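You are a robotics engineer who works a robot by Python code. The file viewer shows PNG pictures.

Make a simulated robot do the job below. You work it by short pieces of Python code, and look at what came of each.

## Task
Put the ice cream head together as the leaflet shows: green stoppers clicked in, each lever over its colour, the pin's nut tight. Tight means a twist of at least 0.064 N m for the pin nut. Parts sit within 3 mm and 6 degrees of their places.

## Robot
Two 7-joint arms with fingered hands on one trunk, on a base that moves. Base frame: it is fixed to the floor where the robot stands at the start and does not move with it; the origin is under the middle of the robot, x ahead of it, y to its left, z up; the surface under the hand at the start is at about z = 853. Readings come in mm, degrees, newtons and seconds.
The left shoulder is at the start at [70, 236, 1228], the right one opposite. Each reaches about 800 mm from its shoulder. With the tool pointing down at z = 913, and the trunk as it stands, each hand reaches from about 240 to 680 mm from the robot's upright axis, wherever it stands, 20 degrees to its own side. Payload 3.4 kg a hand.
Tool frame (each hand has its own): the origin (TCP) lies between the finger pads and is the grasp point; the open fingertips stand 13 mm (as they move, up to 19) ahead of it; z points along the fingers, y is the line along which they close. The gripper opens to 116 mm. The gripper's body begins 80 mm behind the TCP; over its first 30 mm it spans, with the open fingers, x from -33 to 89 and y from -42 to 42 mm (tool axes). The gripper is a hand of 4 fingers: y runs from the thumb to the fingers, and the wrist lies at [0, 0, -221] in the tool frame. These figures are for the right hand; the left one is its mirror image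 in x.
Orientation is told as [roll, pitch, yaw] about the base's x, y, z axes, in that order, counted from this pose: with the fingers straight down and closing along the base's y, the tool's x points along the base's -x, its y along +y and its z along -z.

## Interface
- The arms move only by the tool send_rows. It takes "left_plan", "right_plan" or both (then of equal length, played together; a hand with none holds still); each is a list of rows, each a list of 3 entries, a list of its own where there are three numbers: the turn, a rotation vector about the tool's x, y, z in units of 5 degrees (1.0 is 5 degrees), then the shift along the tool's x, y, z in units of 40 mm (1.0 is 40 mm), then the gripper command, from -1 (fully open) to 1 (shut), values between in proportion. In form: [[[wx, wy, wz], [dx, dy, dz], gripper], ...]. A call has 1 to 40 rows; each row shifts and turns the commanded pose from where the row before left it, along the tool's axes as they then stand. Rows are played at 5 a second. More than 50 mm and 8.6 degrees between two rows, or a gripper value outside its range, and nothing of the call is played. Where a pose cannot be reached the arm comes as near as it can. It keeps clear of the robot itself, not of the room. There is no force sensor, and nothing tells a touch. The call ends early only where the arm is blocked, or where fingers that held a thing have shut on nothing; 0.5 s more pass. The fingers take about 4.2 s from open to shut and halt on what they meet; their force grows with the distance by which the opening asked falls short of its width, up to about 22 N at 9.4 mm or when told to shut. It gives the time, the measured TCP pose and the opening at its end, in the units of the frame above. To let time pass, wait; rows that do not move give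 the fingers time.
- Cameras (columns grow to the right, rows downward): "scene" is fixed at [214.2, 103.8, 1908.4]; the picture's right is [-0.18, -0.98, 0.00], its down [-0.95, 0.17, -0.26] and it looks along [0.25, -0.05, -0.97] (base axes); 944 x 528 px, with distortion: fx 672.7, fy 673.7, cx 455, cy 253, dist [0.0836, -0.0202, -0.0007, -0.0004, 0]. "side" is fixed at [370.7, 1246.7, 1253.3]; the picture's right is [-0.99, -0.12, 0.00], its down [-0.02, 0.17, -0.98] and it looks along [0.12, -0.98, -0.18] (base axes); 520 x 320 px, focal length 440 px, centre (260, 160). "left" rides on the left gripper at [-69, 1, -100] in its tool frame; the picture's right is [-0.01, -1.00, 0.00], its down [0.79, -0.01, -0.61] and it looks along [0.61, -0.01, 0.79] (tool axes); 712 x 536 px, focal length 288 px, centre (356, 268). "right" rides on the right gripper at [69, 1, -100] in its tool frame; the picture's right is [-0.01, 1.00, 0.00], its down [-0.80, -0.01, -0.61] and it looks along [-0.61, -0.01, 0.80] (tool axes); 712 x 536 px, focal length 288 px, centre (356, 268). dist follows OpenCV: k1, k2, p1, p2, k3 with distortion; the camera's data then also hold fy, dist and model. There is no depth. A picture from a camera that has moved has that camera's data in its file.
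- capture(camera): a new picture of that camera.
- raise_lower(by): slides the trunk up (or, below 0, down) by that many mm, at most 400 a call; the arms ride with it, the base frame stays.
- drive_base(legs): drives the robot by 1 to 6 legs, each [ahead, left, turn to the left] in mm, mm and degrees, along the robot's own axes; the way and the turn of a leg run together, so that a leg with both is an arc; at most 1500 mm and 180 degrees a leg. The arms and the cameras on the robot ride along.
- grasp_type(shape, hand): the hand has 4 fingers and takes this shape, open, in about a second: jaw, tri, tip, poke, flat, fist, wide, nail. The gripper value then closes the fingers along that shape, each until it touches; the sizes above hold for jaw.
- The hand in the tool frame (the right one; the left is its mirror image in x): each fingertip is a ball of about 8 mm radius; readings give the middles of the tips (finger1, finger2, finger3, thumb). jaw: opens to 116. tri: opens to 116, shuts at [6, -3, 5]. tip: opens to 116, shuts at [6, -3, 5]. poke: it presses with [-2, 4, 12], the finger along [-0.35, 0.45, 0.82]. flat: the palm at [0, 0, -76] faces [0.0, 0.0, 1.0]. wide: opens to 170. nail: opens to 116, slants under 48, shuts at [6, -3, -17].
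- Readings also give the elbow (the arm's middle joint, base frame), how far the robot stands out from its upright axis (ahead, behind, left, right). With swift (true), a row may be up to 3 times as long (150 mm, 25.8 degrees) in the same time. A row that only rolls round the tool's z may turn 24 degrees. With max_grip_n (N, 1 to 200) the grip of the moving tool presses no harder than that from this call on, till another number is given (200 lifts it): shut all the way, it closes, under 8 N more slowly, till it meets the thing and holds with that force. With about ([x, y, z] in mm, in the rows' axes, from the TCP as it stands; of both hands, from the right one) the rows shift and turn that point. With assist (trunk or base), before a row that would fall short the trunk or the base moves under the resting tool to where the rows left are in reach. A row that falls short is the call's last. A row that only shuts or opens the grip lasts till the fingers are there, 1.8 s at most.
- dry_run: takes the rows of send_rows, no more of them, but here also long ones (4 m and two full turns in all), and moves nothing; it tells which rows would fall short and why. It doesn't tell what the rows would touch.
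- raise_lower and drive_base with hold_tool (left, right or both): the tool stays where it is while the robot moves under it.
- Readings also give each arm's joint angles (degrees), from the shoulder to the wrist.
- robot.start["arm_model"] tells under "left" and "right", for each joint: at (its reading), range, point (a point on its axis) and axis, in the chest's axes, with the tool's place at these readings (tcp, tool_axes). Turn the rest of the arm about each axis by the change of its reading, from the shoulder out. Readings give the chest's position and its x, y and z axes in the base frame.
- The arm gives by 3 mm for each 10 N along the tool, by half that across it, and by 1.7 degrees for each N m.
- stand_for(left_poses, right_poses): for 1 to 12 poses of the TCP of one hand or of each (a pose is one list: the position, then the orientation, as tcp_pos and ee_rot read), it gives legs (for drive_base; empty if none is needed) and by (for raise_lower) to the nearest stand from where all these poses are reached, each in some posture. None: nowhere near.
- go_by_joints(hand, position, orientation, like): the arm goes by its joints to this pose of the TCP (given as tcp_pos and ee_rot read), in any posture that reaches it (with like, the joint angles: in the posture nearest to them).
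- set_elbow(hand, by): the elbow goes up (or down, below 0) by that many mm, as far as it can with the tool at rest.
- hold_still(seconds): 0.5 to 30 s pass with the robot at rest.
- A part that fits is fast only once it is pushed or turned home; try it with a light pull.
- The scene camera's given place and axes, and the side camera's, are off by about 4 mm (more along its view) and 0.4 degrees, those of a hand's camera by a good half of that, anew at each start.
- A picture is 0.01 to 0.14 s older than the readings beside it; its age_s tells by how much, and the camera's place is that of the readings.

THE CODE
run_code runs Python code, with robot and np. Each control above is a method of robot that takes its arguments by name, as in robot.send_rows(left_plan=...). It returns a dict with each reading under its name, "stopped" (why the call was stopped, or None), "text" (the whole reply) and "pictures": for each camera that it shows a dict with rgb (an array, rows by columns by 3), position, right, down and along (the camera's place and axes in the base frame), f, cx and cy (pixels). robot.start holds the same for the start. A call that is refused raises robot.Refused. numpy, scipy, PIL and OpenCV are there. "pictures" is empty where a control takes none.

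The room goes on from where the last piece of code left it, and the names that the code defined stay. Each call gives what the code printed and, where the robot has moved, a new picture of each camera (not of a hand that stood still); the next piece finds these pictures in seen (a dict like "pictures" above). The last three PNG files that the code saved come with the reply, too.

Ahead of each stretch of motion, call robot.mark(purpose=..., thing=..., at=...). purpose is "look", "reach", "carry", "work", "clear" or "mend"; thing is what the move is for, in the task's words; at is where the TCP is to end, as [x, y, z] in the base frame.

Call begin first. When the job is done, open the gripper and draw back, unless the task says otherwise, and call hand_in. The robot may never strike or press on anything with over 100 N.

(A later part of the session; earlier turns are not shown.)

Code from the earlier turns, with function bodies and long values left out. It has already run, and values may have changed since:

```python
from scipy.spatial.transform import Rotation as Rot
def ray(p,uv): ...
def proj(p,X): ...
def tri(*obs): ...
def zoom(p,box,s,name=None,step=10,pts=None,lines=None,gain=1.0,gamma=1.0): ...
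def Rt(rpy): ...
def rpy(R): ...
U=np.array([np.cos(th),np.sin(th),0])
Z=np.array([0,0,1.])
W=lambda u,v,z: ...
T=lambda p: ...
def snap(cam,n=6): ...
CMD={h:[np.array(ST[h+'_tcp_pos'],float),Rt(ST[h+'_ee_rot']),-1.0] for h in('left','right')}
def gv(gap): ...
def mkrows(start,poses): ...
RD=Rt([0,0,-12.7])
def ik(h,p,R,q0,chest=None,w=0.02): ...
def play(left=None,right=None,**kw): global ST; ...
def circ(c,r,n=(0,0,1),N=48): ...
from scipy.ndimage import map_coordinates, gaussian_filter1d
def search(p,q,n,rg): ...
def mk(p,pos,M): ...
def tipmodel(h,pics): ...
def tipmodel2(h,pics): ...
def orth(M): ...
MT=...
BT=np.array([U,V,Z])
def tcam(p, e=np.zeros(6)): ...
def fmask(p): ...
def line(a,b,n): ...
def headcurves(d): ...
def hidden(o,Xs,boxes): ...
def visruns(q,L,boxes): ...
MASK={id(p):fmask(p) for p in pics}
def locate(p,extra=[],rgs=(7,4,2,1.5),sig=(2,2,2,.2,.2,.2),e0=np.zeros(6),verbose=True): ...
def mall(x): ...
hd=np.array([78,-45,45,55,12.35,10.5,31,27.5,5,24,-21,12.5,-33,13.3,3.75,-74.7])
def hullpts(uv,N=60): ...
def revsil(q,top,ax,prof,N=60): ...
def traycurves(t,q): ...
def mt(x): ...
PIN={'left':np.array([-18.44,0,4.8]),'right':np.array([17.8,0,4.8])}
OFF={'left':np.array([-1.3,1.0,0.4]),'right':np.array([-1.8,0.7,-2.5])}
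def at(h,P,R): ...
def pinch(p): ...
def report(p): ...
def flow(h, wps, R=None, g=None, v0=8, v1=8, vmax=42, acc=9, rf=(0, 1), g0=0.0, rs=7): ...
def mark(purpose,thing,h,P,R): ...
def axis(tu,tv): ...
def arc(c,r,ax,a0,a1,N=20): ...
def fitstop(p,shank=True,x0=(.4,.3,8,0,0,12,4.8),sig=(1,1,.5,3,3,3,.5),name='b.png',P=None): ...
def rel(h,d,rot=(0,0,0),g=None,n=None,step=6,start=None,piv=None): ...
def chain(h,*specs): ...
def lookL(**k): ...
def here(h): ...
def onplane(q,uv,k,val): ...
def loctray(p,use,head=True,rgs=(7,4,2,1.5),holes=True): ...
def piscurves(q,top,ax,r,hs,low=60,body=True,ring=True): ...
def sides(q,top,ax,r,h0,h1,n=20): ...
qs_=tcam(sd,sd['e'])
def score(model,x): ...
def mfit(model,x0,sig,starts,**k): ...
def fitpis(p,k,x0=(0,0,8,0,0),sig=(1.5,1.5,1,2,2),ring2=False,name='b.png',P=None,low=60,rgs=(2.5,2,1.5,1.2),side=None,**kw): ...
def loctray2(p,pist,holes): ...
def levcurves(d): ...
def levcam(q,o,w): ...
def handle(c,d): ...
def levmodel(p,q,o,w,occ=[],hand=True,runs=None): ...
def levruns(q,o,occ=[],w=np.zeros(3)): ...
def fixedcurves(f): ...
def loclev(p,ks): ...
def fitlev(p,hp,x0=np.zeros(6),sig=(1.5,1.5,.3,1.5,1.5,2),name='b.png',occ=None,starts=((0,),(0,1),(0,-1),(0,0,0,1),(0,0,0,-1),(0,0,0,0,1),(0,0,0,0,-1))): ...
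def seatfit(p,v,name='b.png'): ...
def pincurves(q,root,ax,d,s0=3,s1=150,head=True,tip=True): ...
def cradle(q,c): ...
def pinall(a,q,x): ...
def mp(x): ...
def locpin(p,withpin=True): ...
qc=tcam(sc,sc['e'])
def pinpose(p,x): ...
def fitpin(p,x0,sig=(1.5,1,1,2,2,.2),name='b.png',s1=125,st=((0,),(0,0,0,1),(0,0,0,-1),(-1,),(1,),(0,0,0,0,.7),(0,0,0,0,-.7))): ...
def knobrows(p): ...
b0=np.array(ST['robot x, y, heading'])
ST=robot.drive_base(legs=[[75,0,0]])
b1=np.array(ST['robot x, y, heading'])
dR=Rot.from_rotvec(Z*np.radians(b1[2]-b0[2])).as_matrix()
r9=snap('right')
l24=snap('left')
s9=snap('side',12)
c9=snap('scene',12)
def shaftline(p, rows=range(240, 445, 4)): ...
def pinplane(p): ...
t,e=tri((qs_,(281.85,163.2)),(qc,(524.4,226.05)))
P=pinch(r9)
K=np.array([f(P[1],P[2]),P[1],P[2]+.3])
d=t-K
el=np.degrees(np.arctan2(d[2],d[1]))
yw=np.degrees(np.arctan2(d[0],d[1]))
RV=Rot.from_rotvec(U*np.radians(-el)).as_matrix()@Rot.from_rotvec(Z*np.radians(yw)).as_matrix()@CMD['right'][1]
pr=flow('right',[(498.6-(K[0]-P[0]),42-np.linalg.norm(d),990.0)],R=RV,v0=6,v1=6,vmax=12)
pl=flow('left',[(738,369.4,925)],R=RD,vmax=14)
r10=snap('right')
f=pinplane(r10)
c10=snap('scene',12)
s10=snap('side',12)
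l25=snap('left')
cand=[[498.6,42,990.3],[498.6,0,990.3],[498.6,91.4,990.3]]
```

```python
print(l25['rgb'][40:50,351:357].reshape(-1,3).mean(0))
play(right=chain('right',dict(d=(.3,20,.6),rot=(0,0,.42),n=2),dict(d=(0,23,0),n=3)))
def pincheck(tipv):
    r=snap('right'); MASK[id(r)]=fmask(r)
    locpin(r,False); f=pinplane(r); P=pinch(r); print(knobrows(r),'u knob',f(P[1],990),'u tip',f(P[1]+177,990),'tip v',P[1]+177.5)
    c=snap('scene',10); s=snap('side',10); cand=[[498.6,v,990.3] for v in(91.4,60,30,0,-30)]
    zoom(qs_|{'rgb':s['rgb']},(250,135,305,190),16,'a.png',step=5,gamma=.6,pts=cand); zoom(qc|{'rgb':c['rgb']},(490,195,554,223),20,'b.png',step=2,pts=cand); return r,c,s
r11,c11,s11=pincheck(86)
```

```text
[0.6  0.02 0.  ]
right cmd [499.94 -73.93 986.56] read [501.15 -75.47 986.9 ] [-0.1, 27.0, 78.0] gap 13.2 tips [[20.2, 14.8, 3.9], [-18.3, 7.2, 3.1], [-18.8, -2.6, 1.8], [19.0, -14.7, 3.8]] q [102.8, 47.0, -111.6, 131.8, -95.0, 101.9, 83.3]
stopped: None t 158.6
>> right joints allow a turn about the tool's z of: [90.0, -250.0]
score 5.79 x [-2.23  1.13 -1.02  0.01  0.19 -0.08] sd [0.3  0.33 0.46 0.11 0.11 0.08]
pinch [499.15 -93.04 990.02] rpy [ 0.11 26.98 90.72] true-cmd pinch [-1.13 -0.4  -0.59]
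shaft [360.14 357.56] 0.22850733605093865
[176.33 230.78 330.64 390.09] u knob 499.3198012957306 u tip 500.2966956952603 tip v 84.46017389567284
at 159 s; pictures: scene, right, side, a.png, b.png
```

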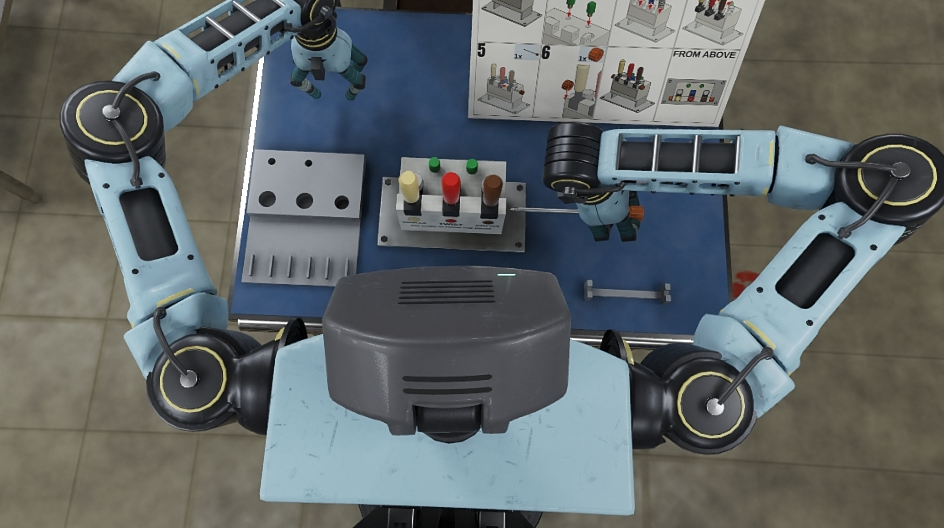

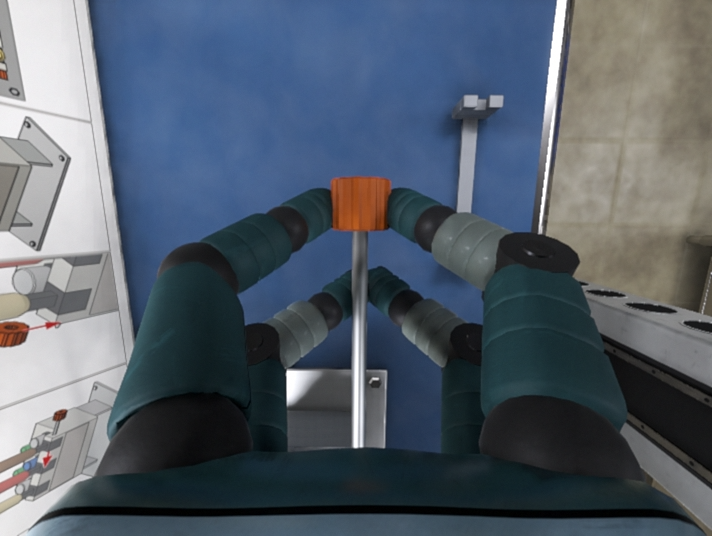

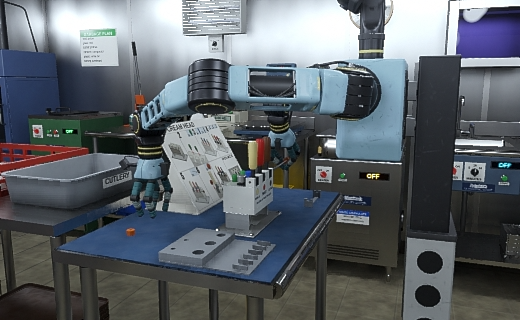

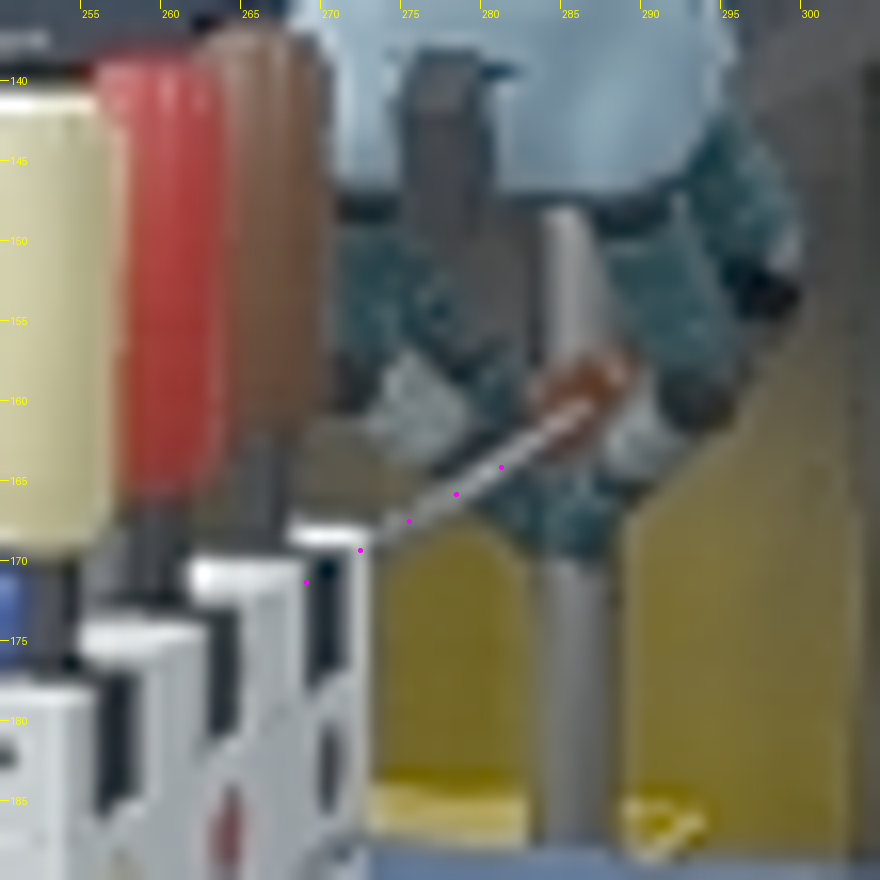

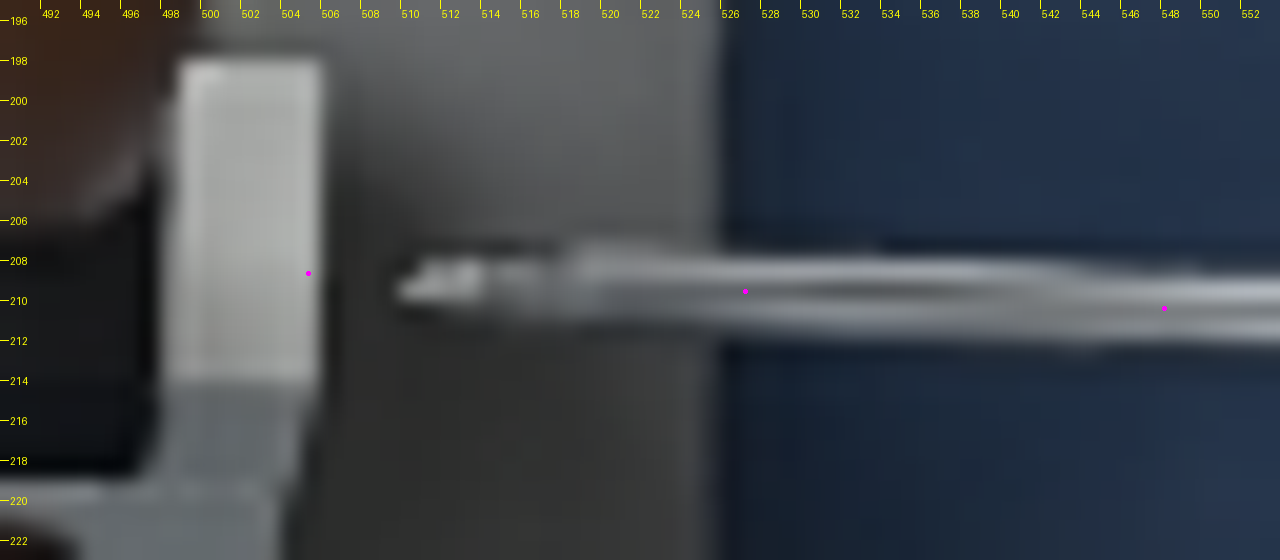

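```python
mark('work','pin','right',(498.6,-35,990),RV)
play(right=chain('right',dict(d=(-.2,26,0),n=6)))
r12,c12,s12=pincheck(110)
```

```text
right cmd [499.74 -47.93 986.56] read [499.17 -48.03 985.9 ] [-0.1, 26.8, 78.1] gap 13.2 tips [[20.2, 14.8, 3.9], [-18.3, 7.2, 3.1], [-18.8, -2.6, 1.8], [19.0, -14.7, 3.8]] q [102.8, 40.7, -111.0, 129.5, -92.2, 101.1, 86.9]
stopped: None t 160.1
>> right joints allow a turn about the tool's z of: [80.0, -250.0]
score 5.56 x [-1.4   0.24 -0.51 -0.02  0.2  -0.05] sd [0.32 0.32 0.42 0.11 0.11 0.09]
pinch [498.04 -66.5  989.47] rpy [ 0.12 26.81 90.85] true-cmd pinch [-2.04  0.14 -1.14]
shaft [360.09 356.74] 0.136808233658968
[176.31 231.02 330.69 390.03] u knob 498.18449286543245 u tip 499.4436899418687 tip v 110.99531887064262
at 160 s; pictures: scene, right, side, a.png, b.png
```

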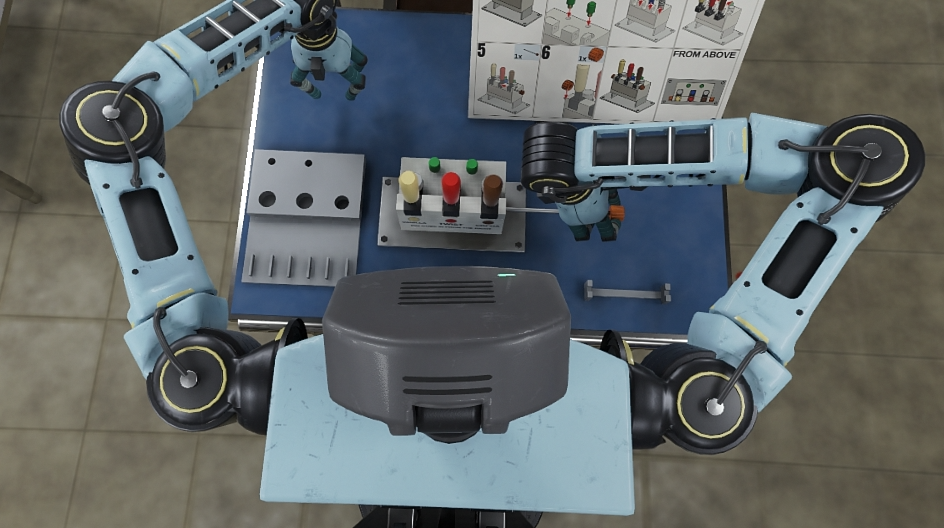

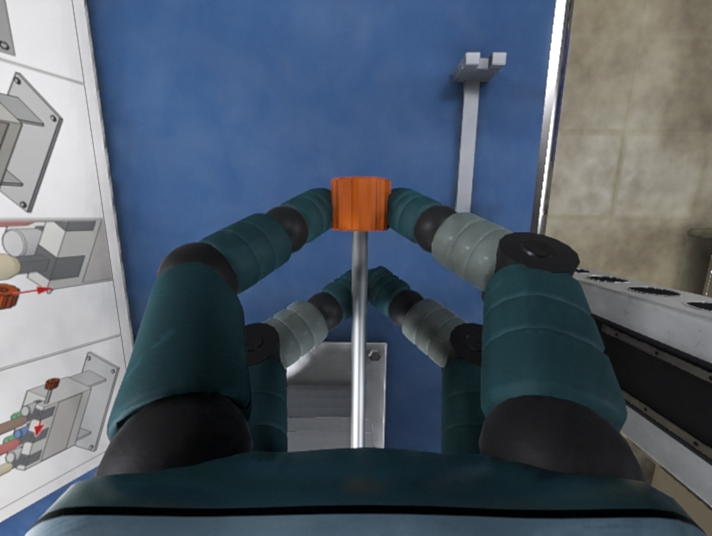

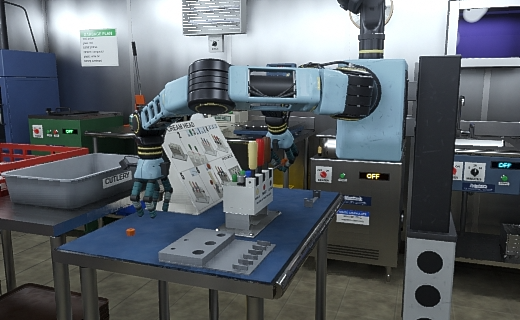

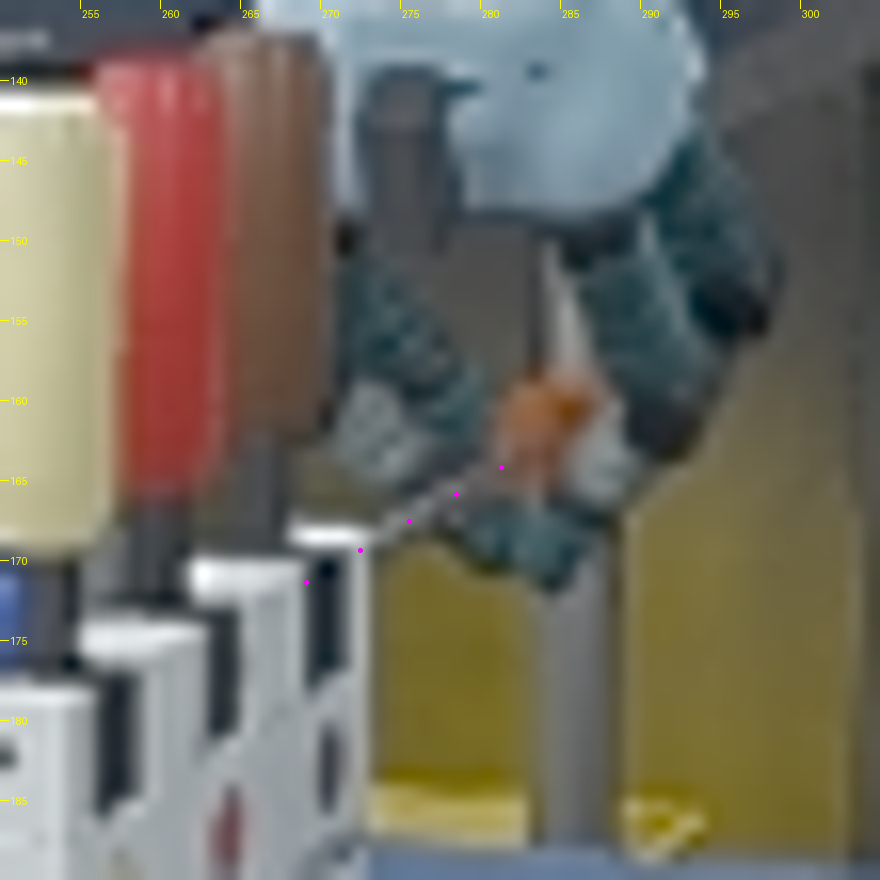

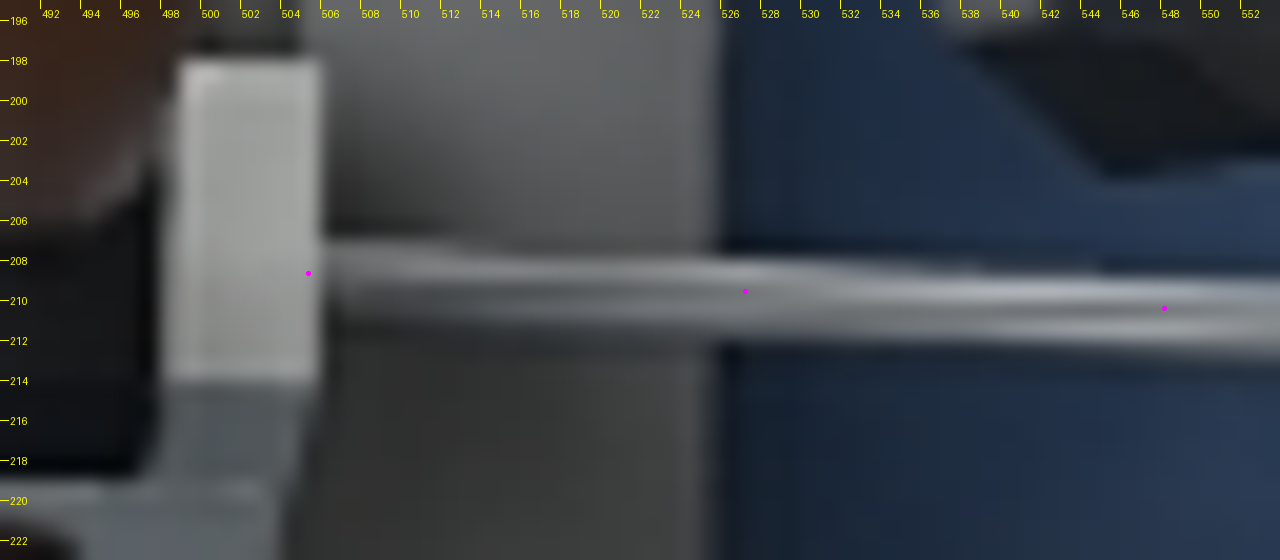

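```python
print(PIN,OFF,MT)
print(ST['text'])
from PIL import Image
for c in ['scene','side','right']:
    p=robot.capture(camera=c)['pictures'][c]
    Image.fromarray(p['rgb']).save(f'/tmp/now_{c}.png')
```

```text
{'left': array([-18.44,   0.  ,   4.8 ]), 'right': array([18.54,  0.  ,  4.8 ])} {'left': array([-1.3,  1.6, -0.2]), 'right': array([-1.62,  1.07, -0.01])} {'left': (array([ -70.64,    0.34, -100.75]), array([[-0.01, -1.  , -0.  ],
       [ 0.8 , -0.01, -0.61],
       [ 0.61, -0.01,  0.8 ]])), 'right': (array([ 66.51,  -1.34, -95.25]), array([[-0.01,  1.  ,  0.  ],
       [-0.8 , -0.01, -0.61],
       [-0.61, -0.01,  0.8 ]]))}
clock: 160.1
left_tcp_pos: [784.2, 198.6, 930.7]
left_ee_rot: [-0.1, 0.2, -12.5]
left_finger_gap: 37.6
left_shape: tri
left_fingertips: [[-19.2, 27.8, 5.3], [19.8, 26.3, 5.8], [19.1, -26.8, 4.7], [-18.0, -26.8, 4.5]]
left_joint angles: [96.0, 33.0, -113.8, 73.0, -78.7, 71.9, -53.1]
left_elbow: [571.4, 405.0, 1242.7]
right_tcp_pos: [476.4, -156.6, 985.9]
right_ee_rot: [-0.1, 26.8, 78.1]
right_finger_gap: 13.2
right_shape: jaw
right_fingertips: [[20.2, 14.8, 3.9], [-18.3, 7.2, 3.1], [-18.8, -2.6, 1.8], [19.0, -14.7, 3.8]]
right_joint angles: [102.8, 40.7, -111.0, 129.5, -92.2, 101.1, 86.9]
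right_elbow: [386.4, -333.7, 1265.2]
right joints allow a turn about the tool's z of: [80.0, -250.0]
trunk travel left (down, up): [-735.0, 205.0]
robot x, y, heading: [188.7, 110.1, -12.4]
stands out: [661.0, 263.0, 438.0, 463.0]
chest position: [190.2, 112.6, 1228.2]
chest axes: [[0.9775, -0.2108, -0.0032], [0.2108, 0.9775, -0.0002], [0.0031, -0.0005, 1.0]]
at 160 s; pictures: now_scene.png, now_side.png, now_right.png
```

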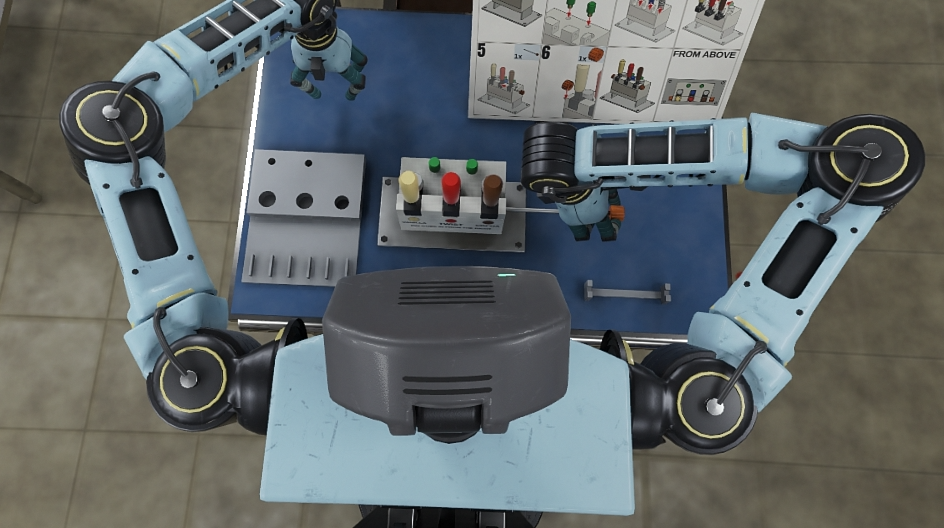

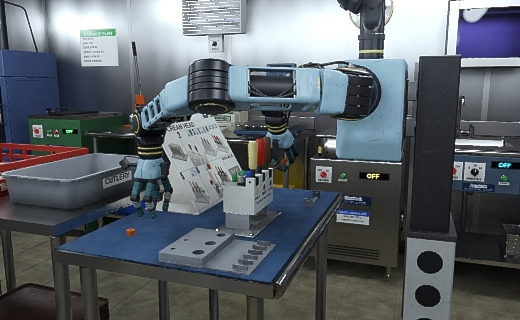

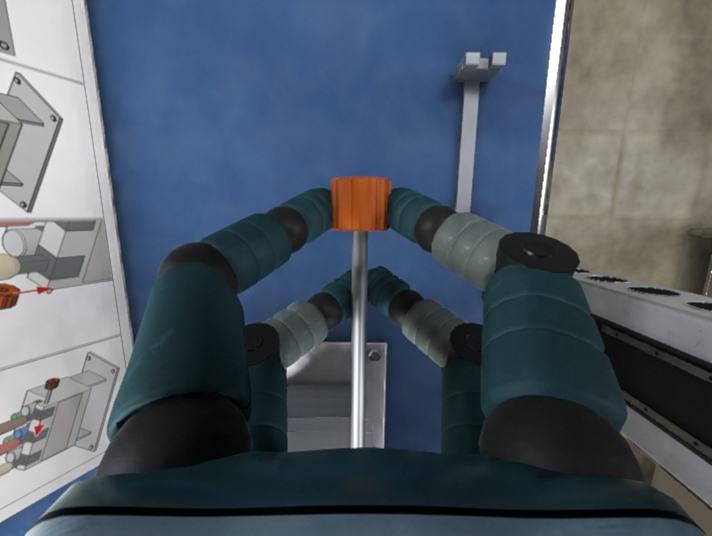

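```python
pl=rel('right',[0,30,0],n=6)
robot.mark(purpose='work',thing='pin',at=[float(x) for x in pl[-1][0]])
play(right=pl)
r=snap('right'); print(knobrows(r)); 
c=snap('scene',10); s=snap('side',10)
cand=[[498.6,v,990.3] for v in(91.4,60,30,0,-30)]
zoom(qs_|{'rgb':s['rgb']},(225,105,315,200),10,'a.png',step=5,gamma=.6,pts=cand); zoom(qc|{'rgb':c['rgb']},(440,150,620,250),7,'b.png',step=10,pts=cand)
```

```text
right cmd [499.74 -17.93 986.56] read [500.92 -18.94 986.7 ] [-0.1, 26.8, 78.1] gap 13.2 tips [[20.2, 14.8, 3.9], [-18.3, 7.2, 3.1], [-18.8, -2.6, 1.8], [19.0, -14.7, 3.8]] q [101.3, 33.9, -108.8, 125.8, -89.8, 101.3, 90.1]
stopped: None t 161.9
>> right joints allow a turn about the tool's z of: [80.0, -260.0]
[176.52 231.22 330.69 390.15]
at 162 s; pictures: scene, right, side, a.png, b.png
```

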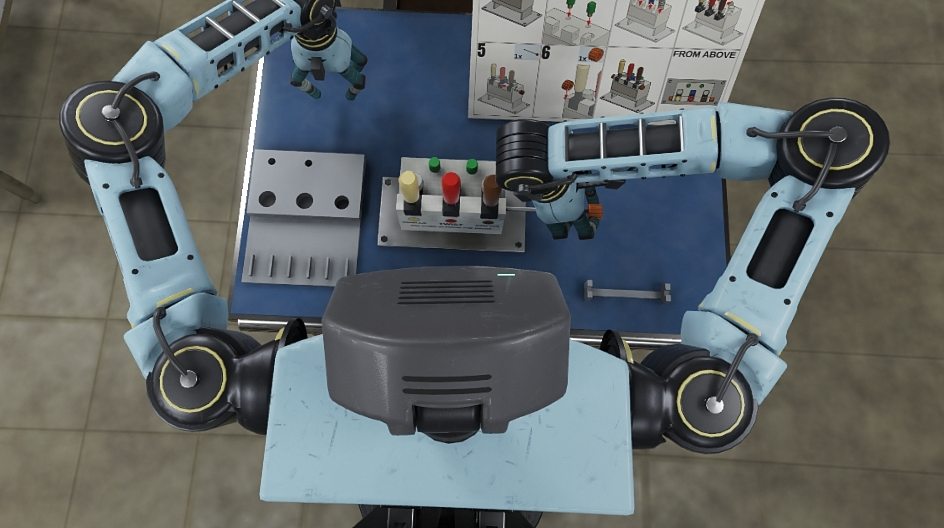

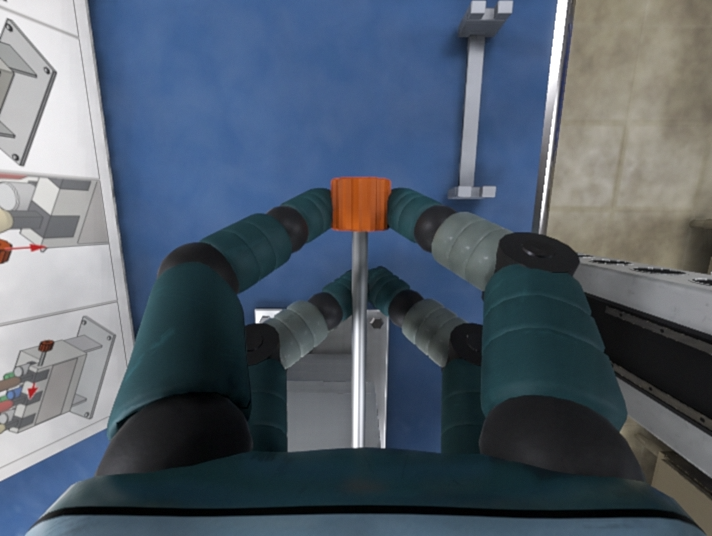

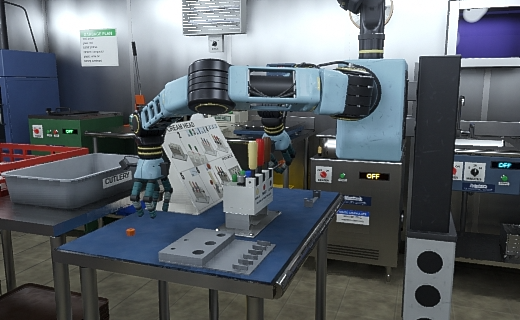

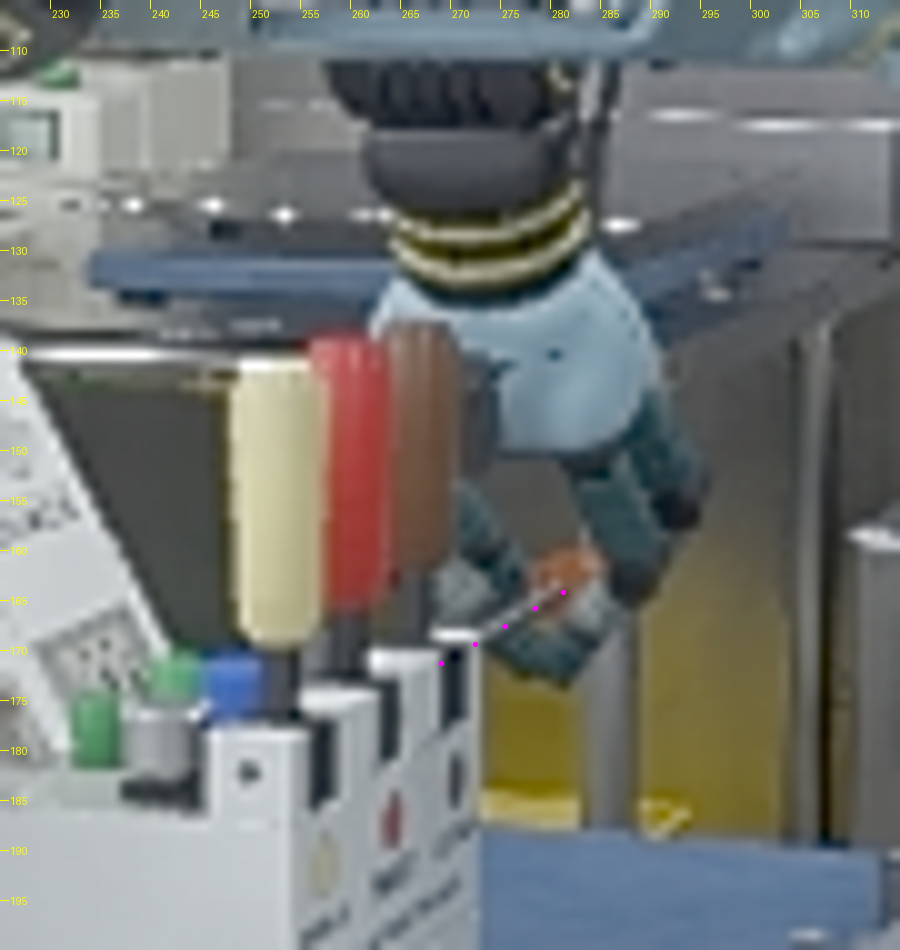

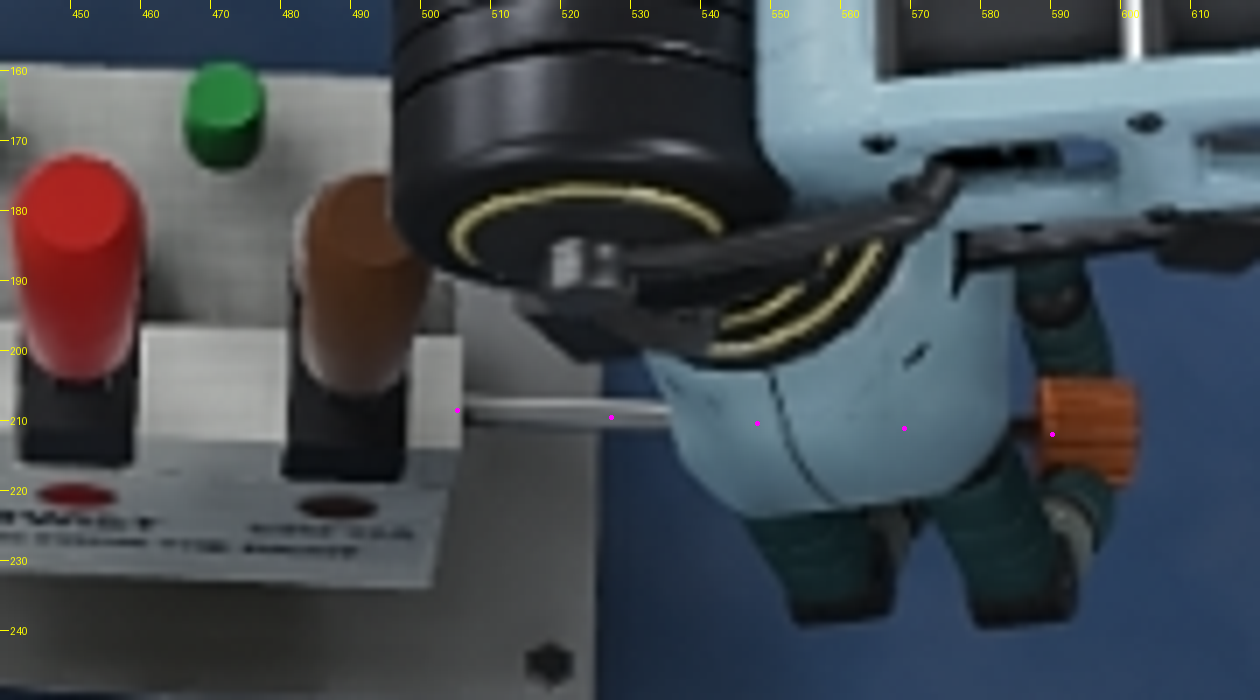

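```python
a=CMD['left']; tl=lambda x: T(a[0]+a[1]@np.array(x,float))
pts=[tl([x,0,z]) for x in(-69,-33,0,33,50,65) for z in(0,-80,-110,-140,-180,-221)]
zoom(qs_|{'rgb':s['rgb']},(110,95,200,225),8,'a.png',step=5,gamma=.6,pts=pts)
zoom(qc|{'rgb':c['rgb']},(270,0,390,110),9,'b.png',step=10,pts=pts,gamma=.7)
```

```text
at 162 s; pictures: a.png, b.png
```

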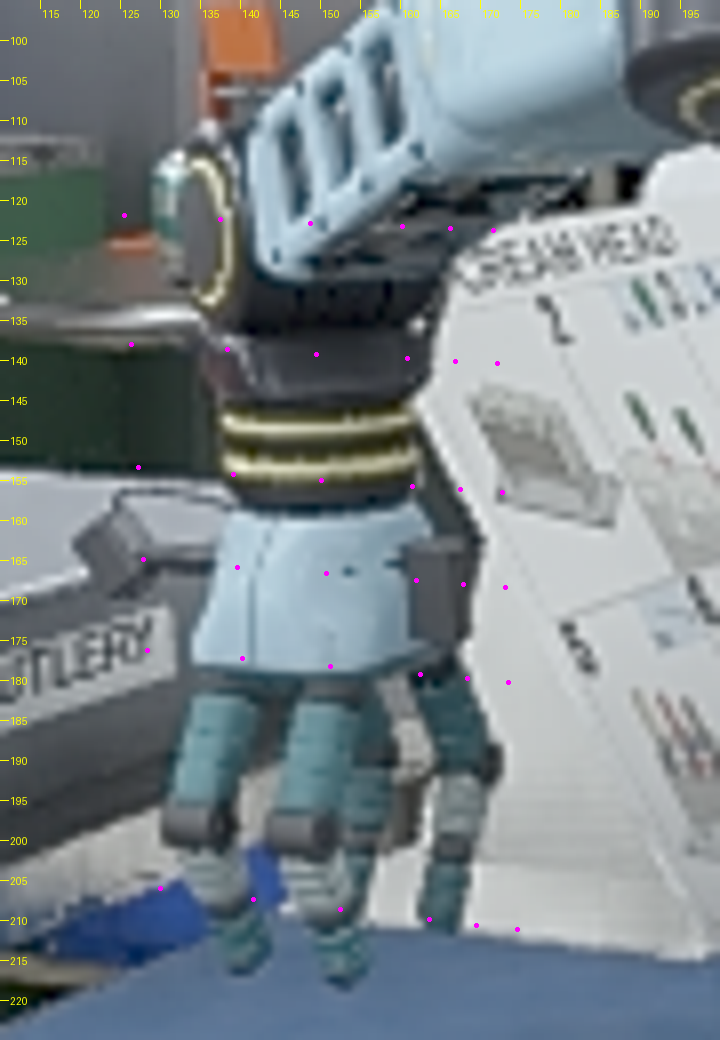

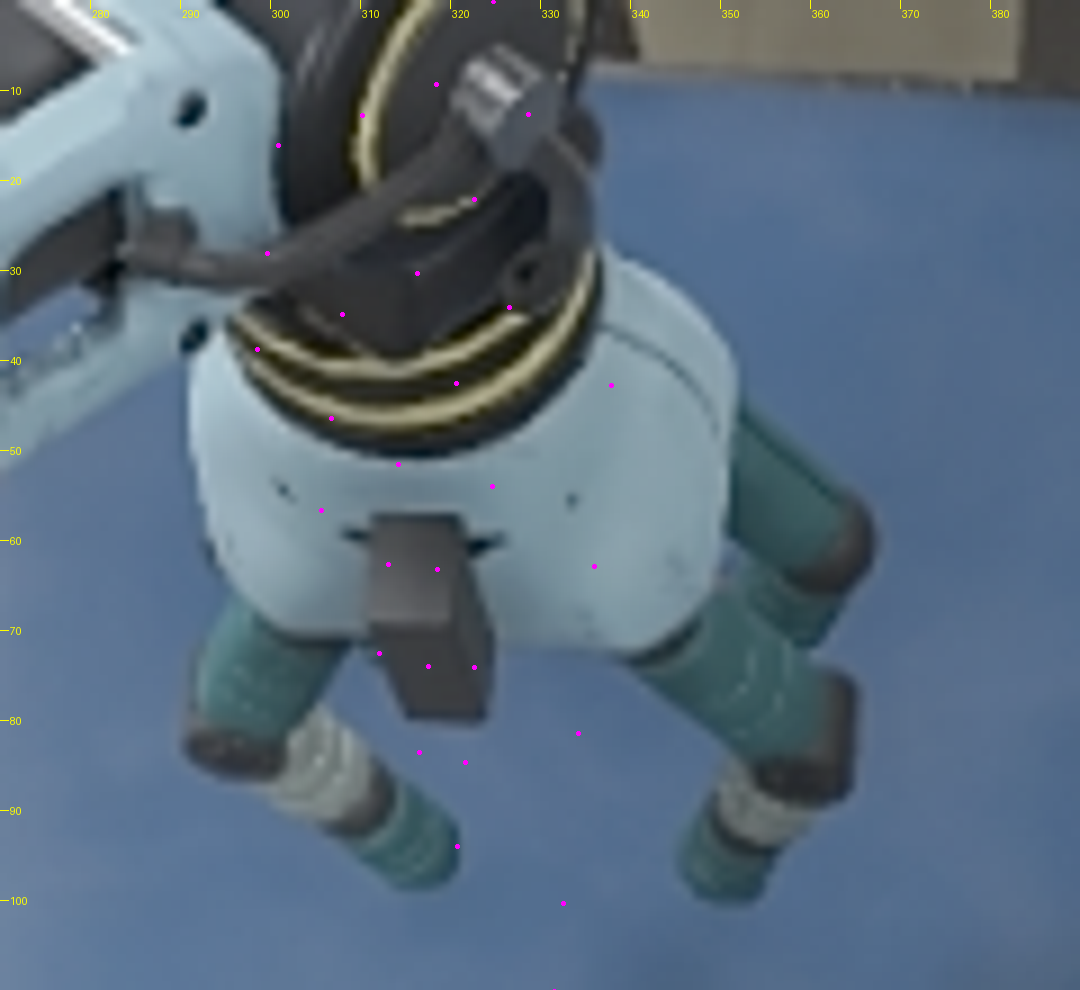

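```python
PF=np.array([-18.54,0,4.8])
a=CMD['right']; cur=T(a[0]+a[1]@PF); print('far pinch cmd',cur)
tgt=np.array([499.7,-40.5,986.5])
pl=rel('right',[0,0,0],g=gv(38),n=1)
pl+=rel('right',tgt-cur,rot=(42,0,0),n=7,start=pl[-1],piv=PF)
fut=rel('right',[0,121,3],n=4,start=pl[-1],piv=PF)
print(rpy(pl[-1][1]))
print(robot.dry_run(right_plan=mkrows(CMD['right'],pl+fut))['text'])
```

```text
far pinch cmd [499.48  -3.53 973.94]
[ -0.74 -15.27  78.26]
every row is in reach
right fingertips at the last pose, as now bent (base frame): [[483.0, -64.0, 980.0], [498.0, -30.0, 991.0], [506.0, -33.0, 993.0], [512.0, -70.0, 980.0]]
at 162 s; pictures: scene, side
```

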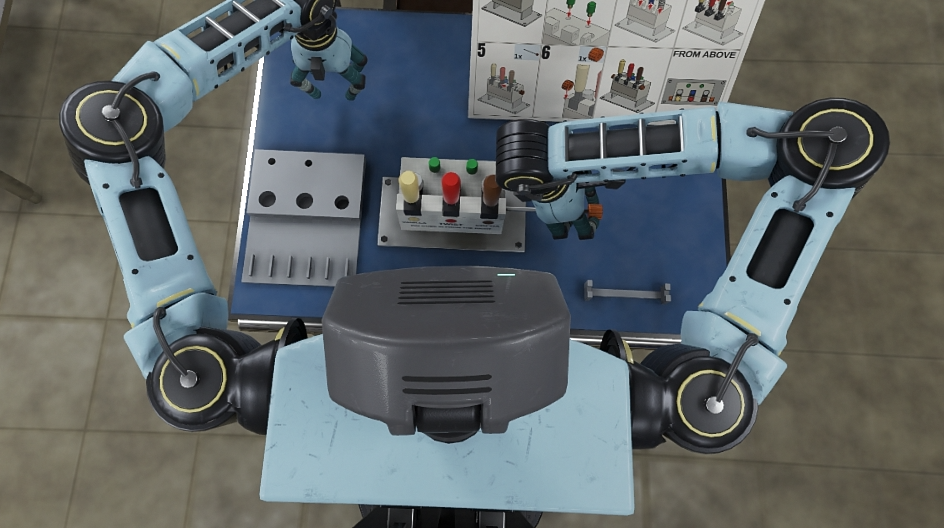

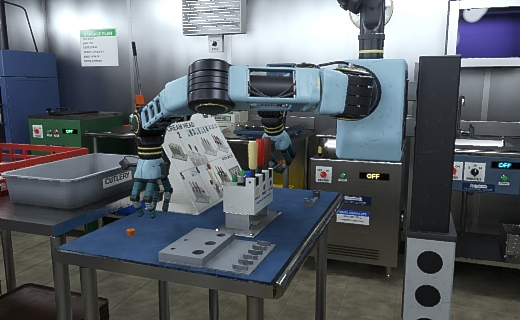

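```python
RK=Rt([0,-15,77.3])
rv=np.degrees(BT@Rot.from_matrix(RK@CMD['right'][1].T).as_rotvec())
pl=rel('right',[0,0,0],g=gv(38),n=1)
pl+=rel('right',tgt-cur,rot=rv,n=7,start=pl[-1],piv=PF)
robot.mark(purpose='reach',thing='pin',at=[float(x) for x in pl[-1][0]])
play(right=pl)
r=snap('right'); c=snap('scene',10); s=snap('side',10)
cand=[[498.6,v,990.3] for v in(91.4,60,30,0,-30,-47)]
zoom(qs_|{'rgb':s['rgb']},(250,135,305,190),16,'a.png',step=5,gamma=.6,pts=cand); zoom(qc|{'rgb':c['rgb']},(490,180,630,240),9,'b.png',step=10,pts=cand)
```

```text
right cmd [499.7  -59.65 986.34] read [498.35 -60.31 984.4 ] [0.0, -14.9, 77.4] gap 39.1 tips [[19.7, 27.4, 5.1], [-18.9, 26.6, 4.0], [-19.1, -26.4, 4.2], [19.3, -27.4, 3.7]] q [96.8, 81.6, -103.3, 136.3, -85.4, 72.5, 53.6]
stopped: None t 165.4
>> right joints allow a turn about the tool's z of: [110.0, -220.0]
at 165 s; pictures: scene, right, side, a.png, b.png
```

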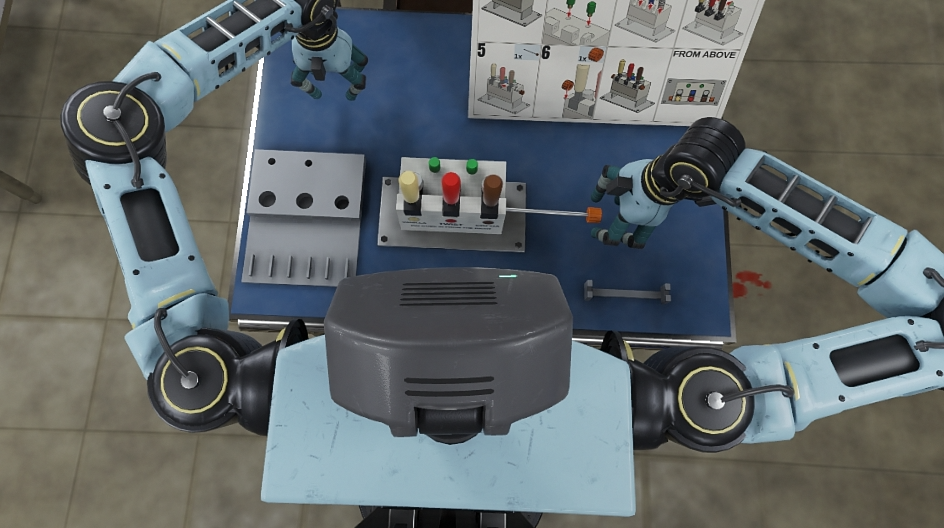

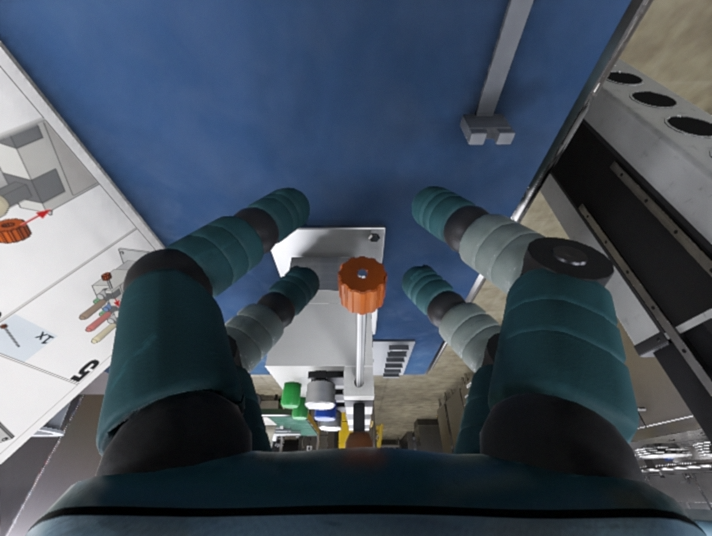

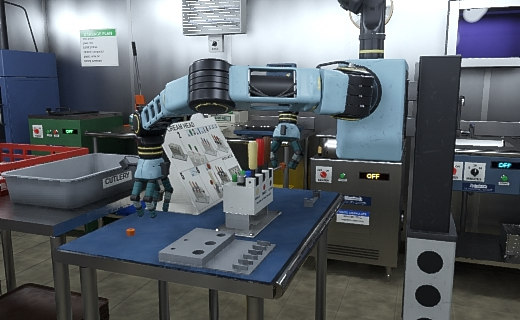

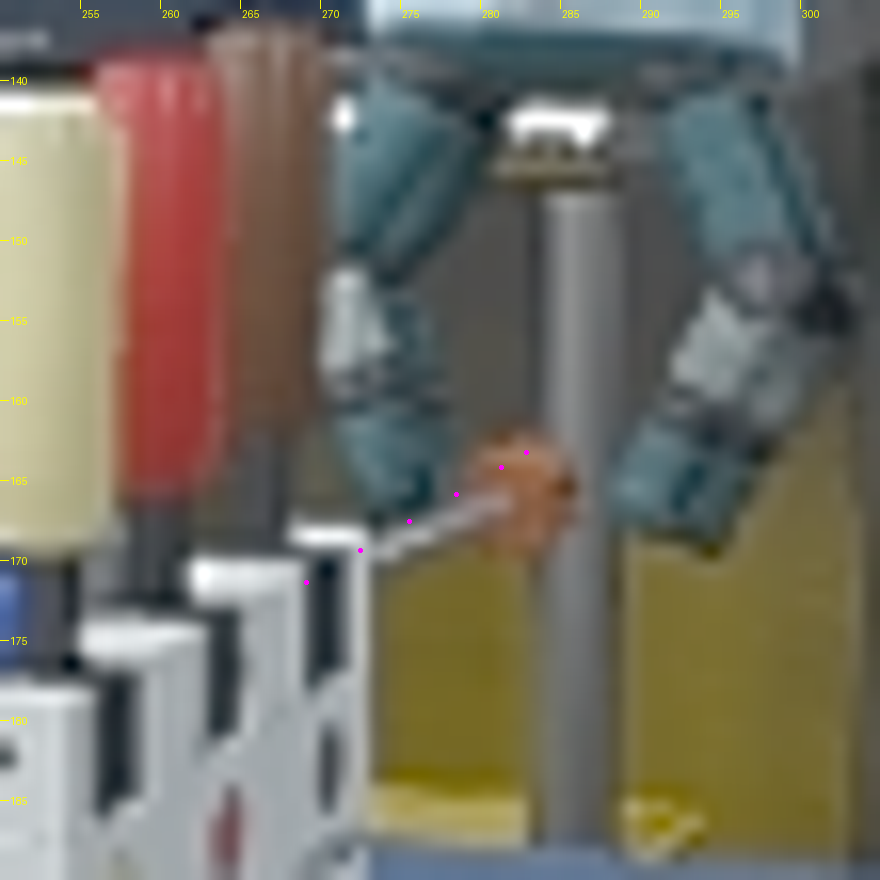

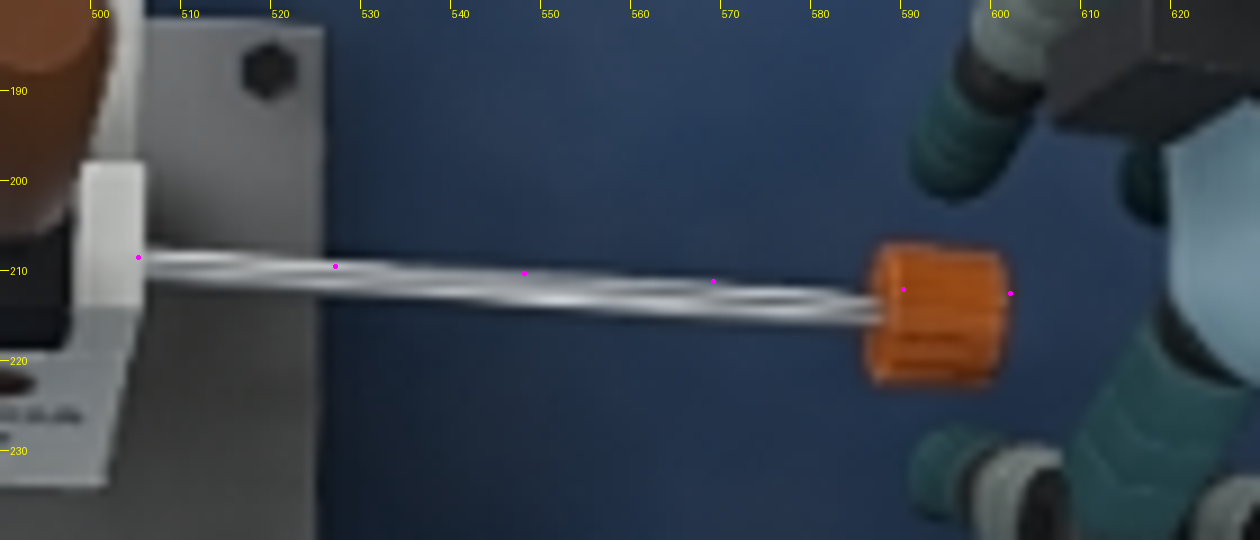

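```python
e=locate(r,e0=np.array([-1,1,0,0,0,0.])); q=tcam(r,e)
print('far pinch',q['t']+q['Rw']@PF,'cmd',T(CMD['right'][0]+CMD['right'][1]@PF),rpy(q['Rw']))
print(onplane(q,(362.5,274),1,-46))
K=onplane(q,(362.5,274),1,-46)
L,bx=headcurves(hd)
zoom(q,(270,220,450,450),5,'a.png',lines=[circ(K,10.5,(0,1,0)),circ([498.6,91.4,990.3],3.75,(0,1,0))]+list(L),pts=[q['t']+q['Rw']@PF]+[q['t']+q['Rw']@t for t in r['tips']])
```

```text
n 254 / 337 med 0.37 x [-0.58  1.27  0.82 -0.22  0.01 -0.04] sd [0.4  0.53 0.31 0.07 0.1  0.12]
far pinch [497.75 -39.89 985.27] cmd [499.7 -40.5 986.5] [  0.01 -14.68  90.06]
[497.04 -46.   984.52]
at 165 s; pictures: a.png
```

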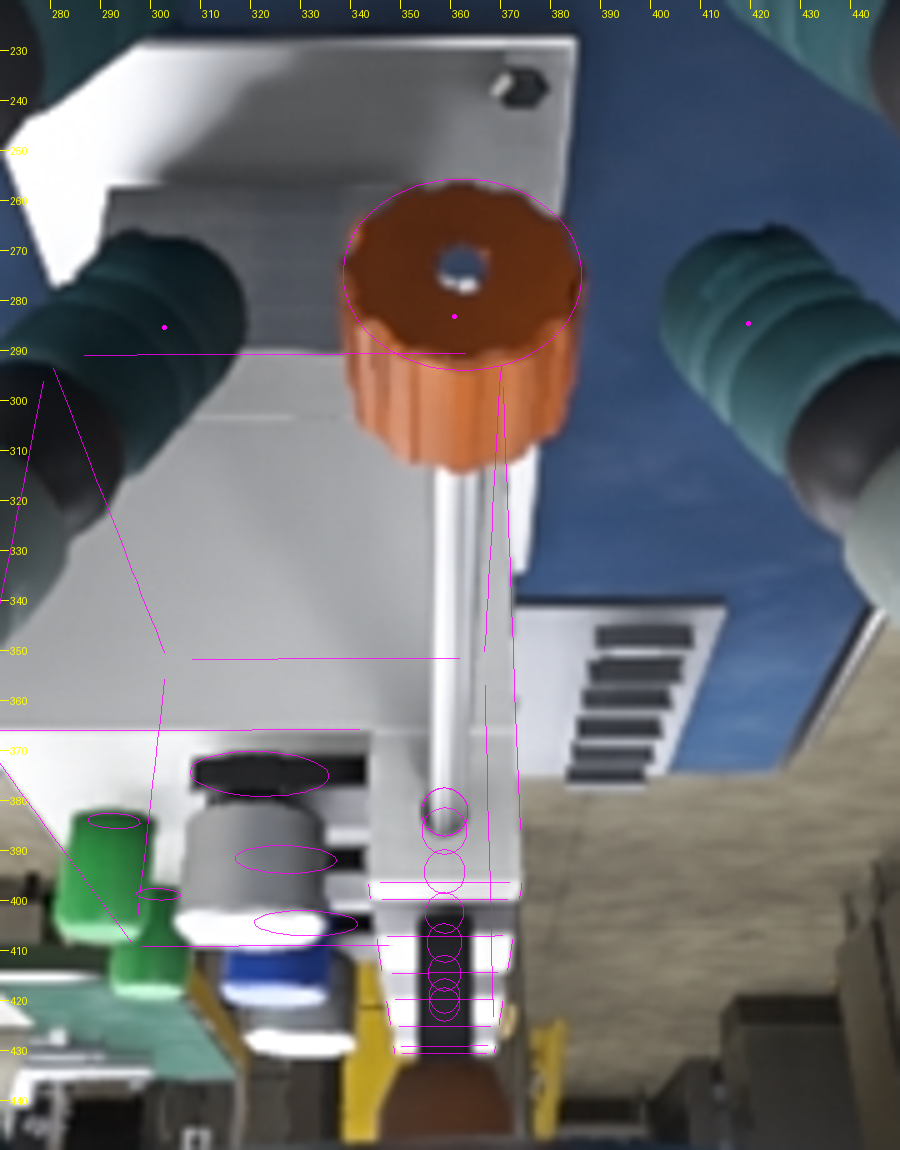

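```python
pl=rel('right',[-0.4,1.4,-1.3],g=gv(27),n=2,piv=PF)
pl+=rel('right',[0,0,0],g=gv(14),n=1,start=pl[-1],piv=PF)
robot.mark(purpose='reach',thing='pin',at=[float(x) for x in pl[-1][0]])
play(right=pl)
r1=snap('right')
pl=chain('right',dict(d=[1.2,6,5.9],n=2,piv=PF),dict(d=[0,22,0],n=4,piv=PF))
robot.mark(purpose='work',thing='pin',at=[float(x) for x in pl[-1][0]])
play(right=pl)
r2=snap('right')
e=locate(r2,e0=np.array([-1,1,0,0,0,0.])); q=tcam(r2,e)
print('far pinch',q['t']+q['Rw']@PF,'cmd',T(CMD['right'][0]+CMD['right'][1]@PF),rpy(q['Rw']))
im=Image.new('RGB',(1400,900)); im.paste(zoom(r1,(290,230,430,410),5),(0,0)); im.paste(zoom(r2,(290,230,430,410),5),(700,0)); im.save('a.png')
```

```text
right cmd [499.3  -58.25 985.04] read [498.93 -58.34 985.1 ] [-0.1, -15.0, 77.4] gap 14.5 tips [[18.8, 14.7, 4.3], [-18.5, 16.5, 4.9], [-19.2, -17.0, 4.5], [19.2, -15.0, 3.2]] q [96.7, 81.4, -103.3, 136.4, -85.5, 72.3, 53.8]
stopped: None t 167.6
>> right joints allow a turn about the tool's z of: [110.0, -220.0]
right cmd [500.5  -30.25 990.94] read [501.13 -31.7  989.5 ] [0.1, -14.9, 77.3] gap 14.9 tips [[18.8, 14.7, 4.3], [-18.6, 16.0, 5.5], [-19.5, -15.8, 4.5], [19.2, -15.0, 3.2]] q [96.6, 75.4, -101.9, 136.6, -85.6, 72.0, 60.3]
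stopped: None t 169.4
>> right joints allow a turn about the tool's z of: [110.0, -230.0]
n 256 / 360 med 0.31 x [-2.43  2.03  0.61 -0.15  0.08 -0.06] sd [0.3  0.39 0.26 0.07 0.1  0.1 ]
far pinch [498.72 -10.52 990.19] cmd [500.5 -11.1 991.1] [  0.18 -14.75  89.92]
at 169 s; pictures: scene, right, side, a.png
```

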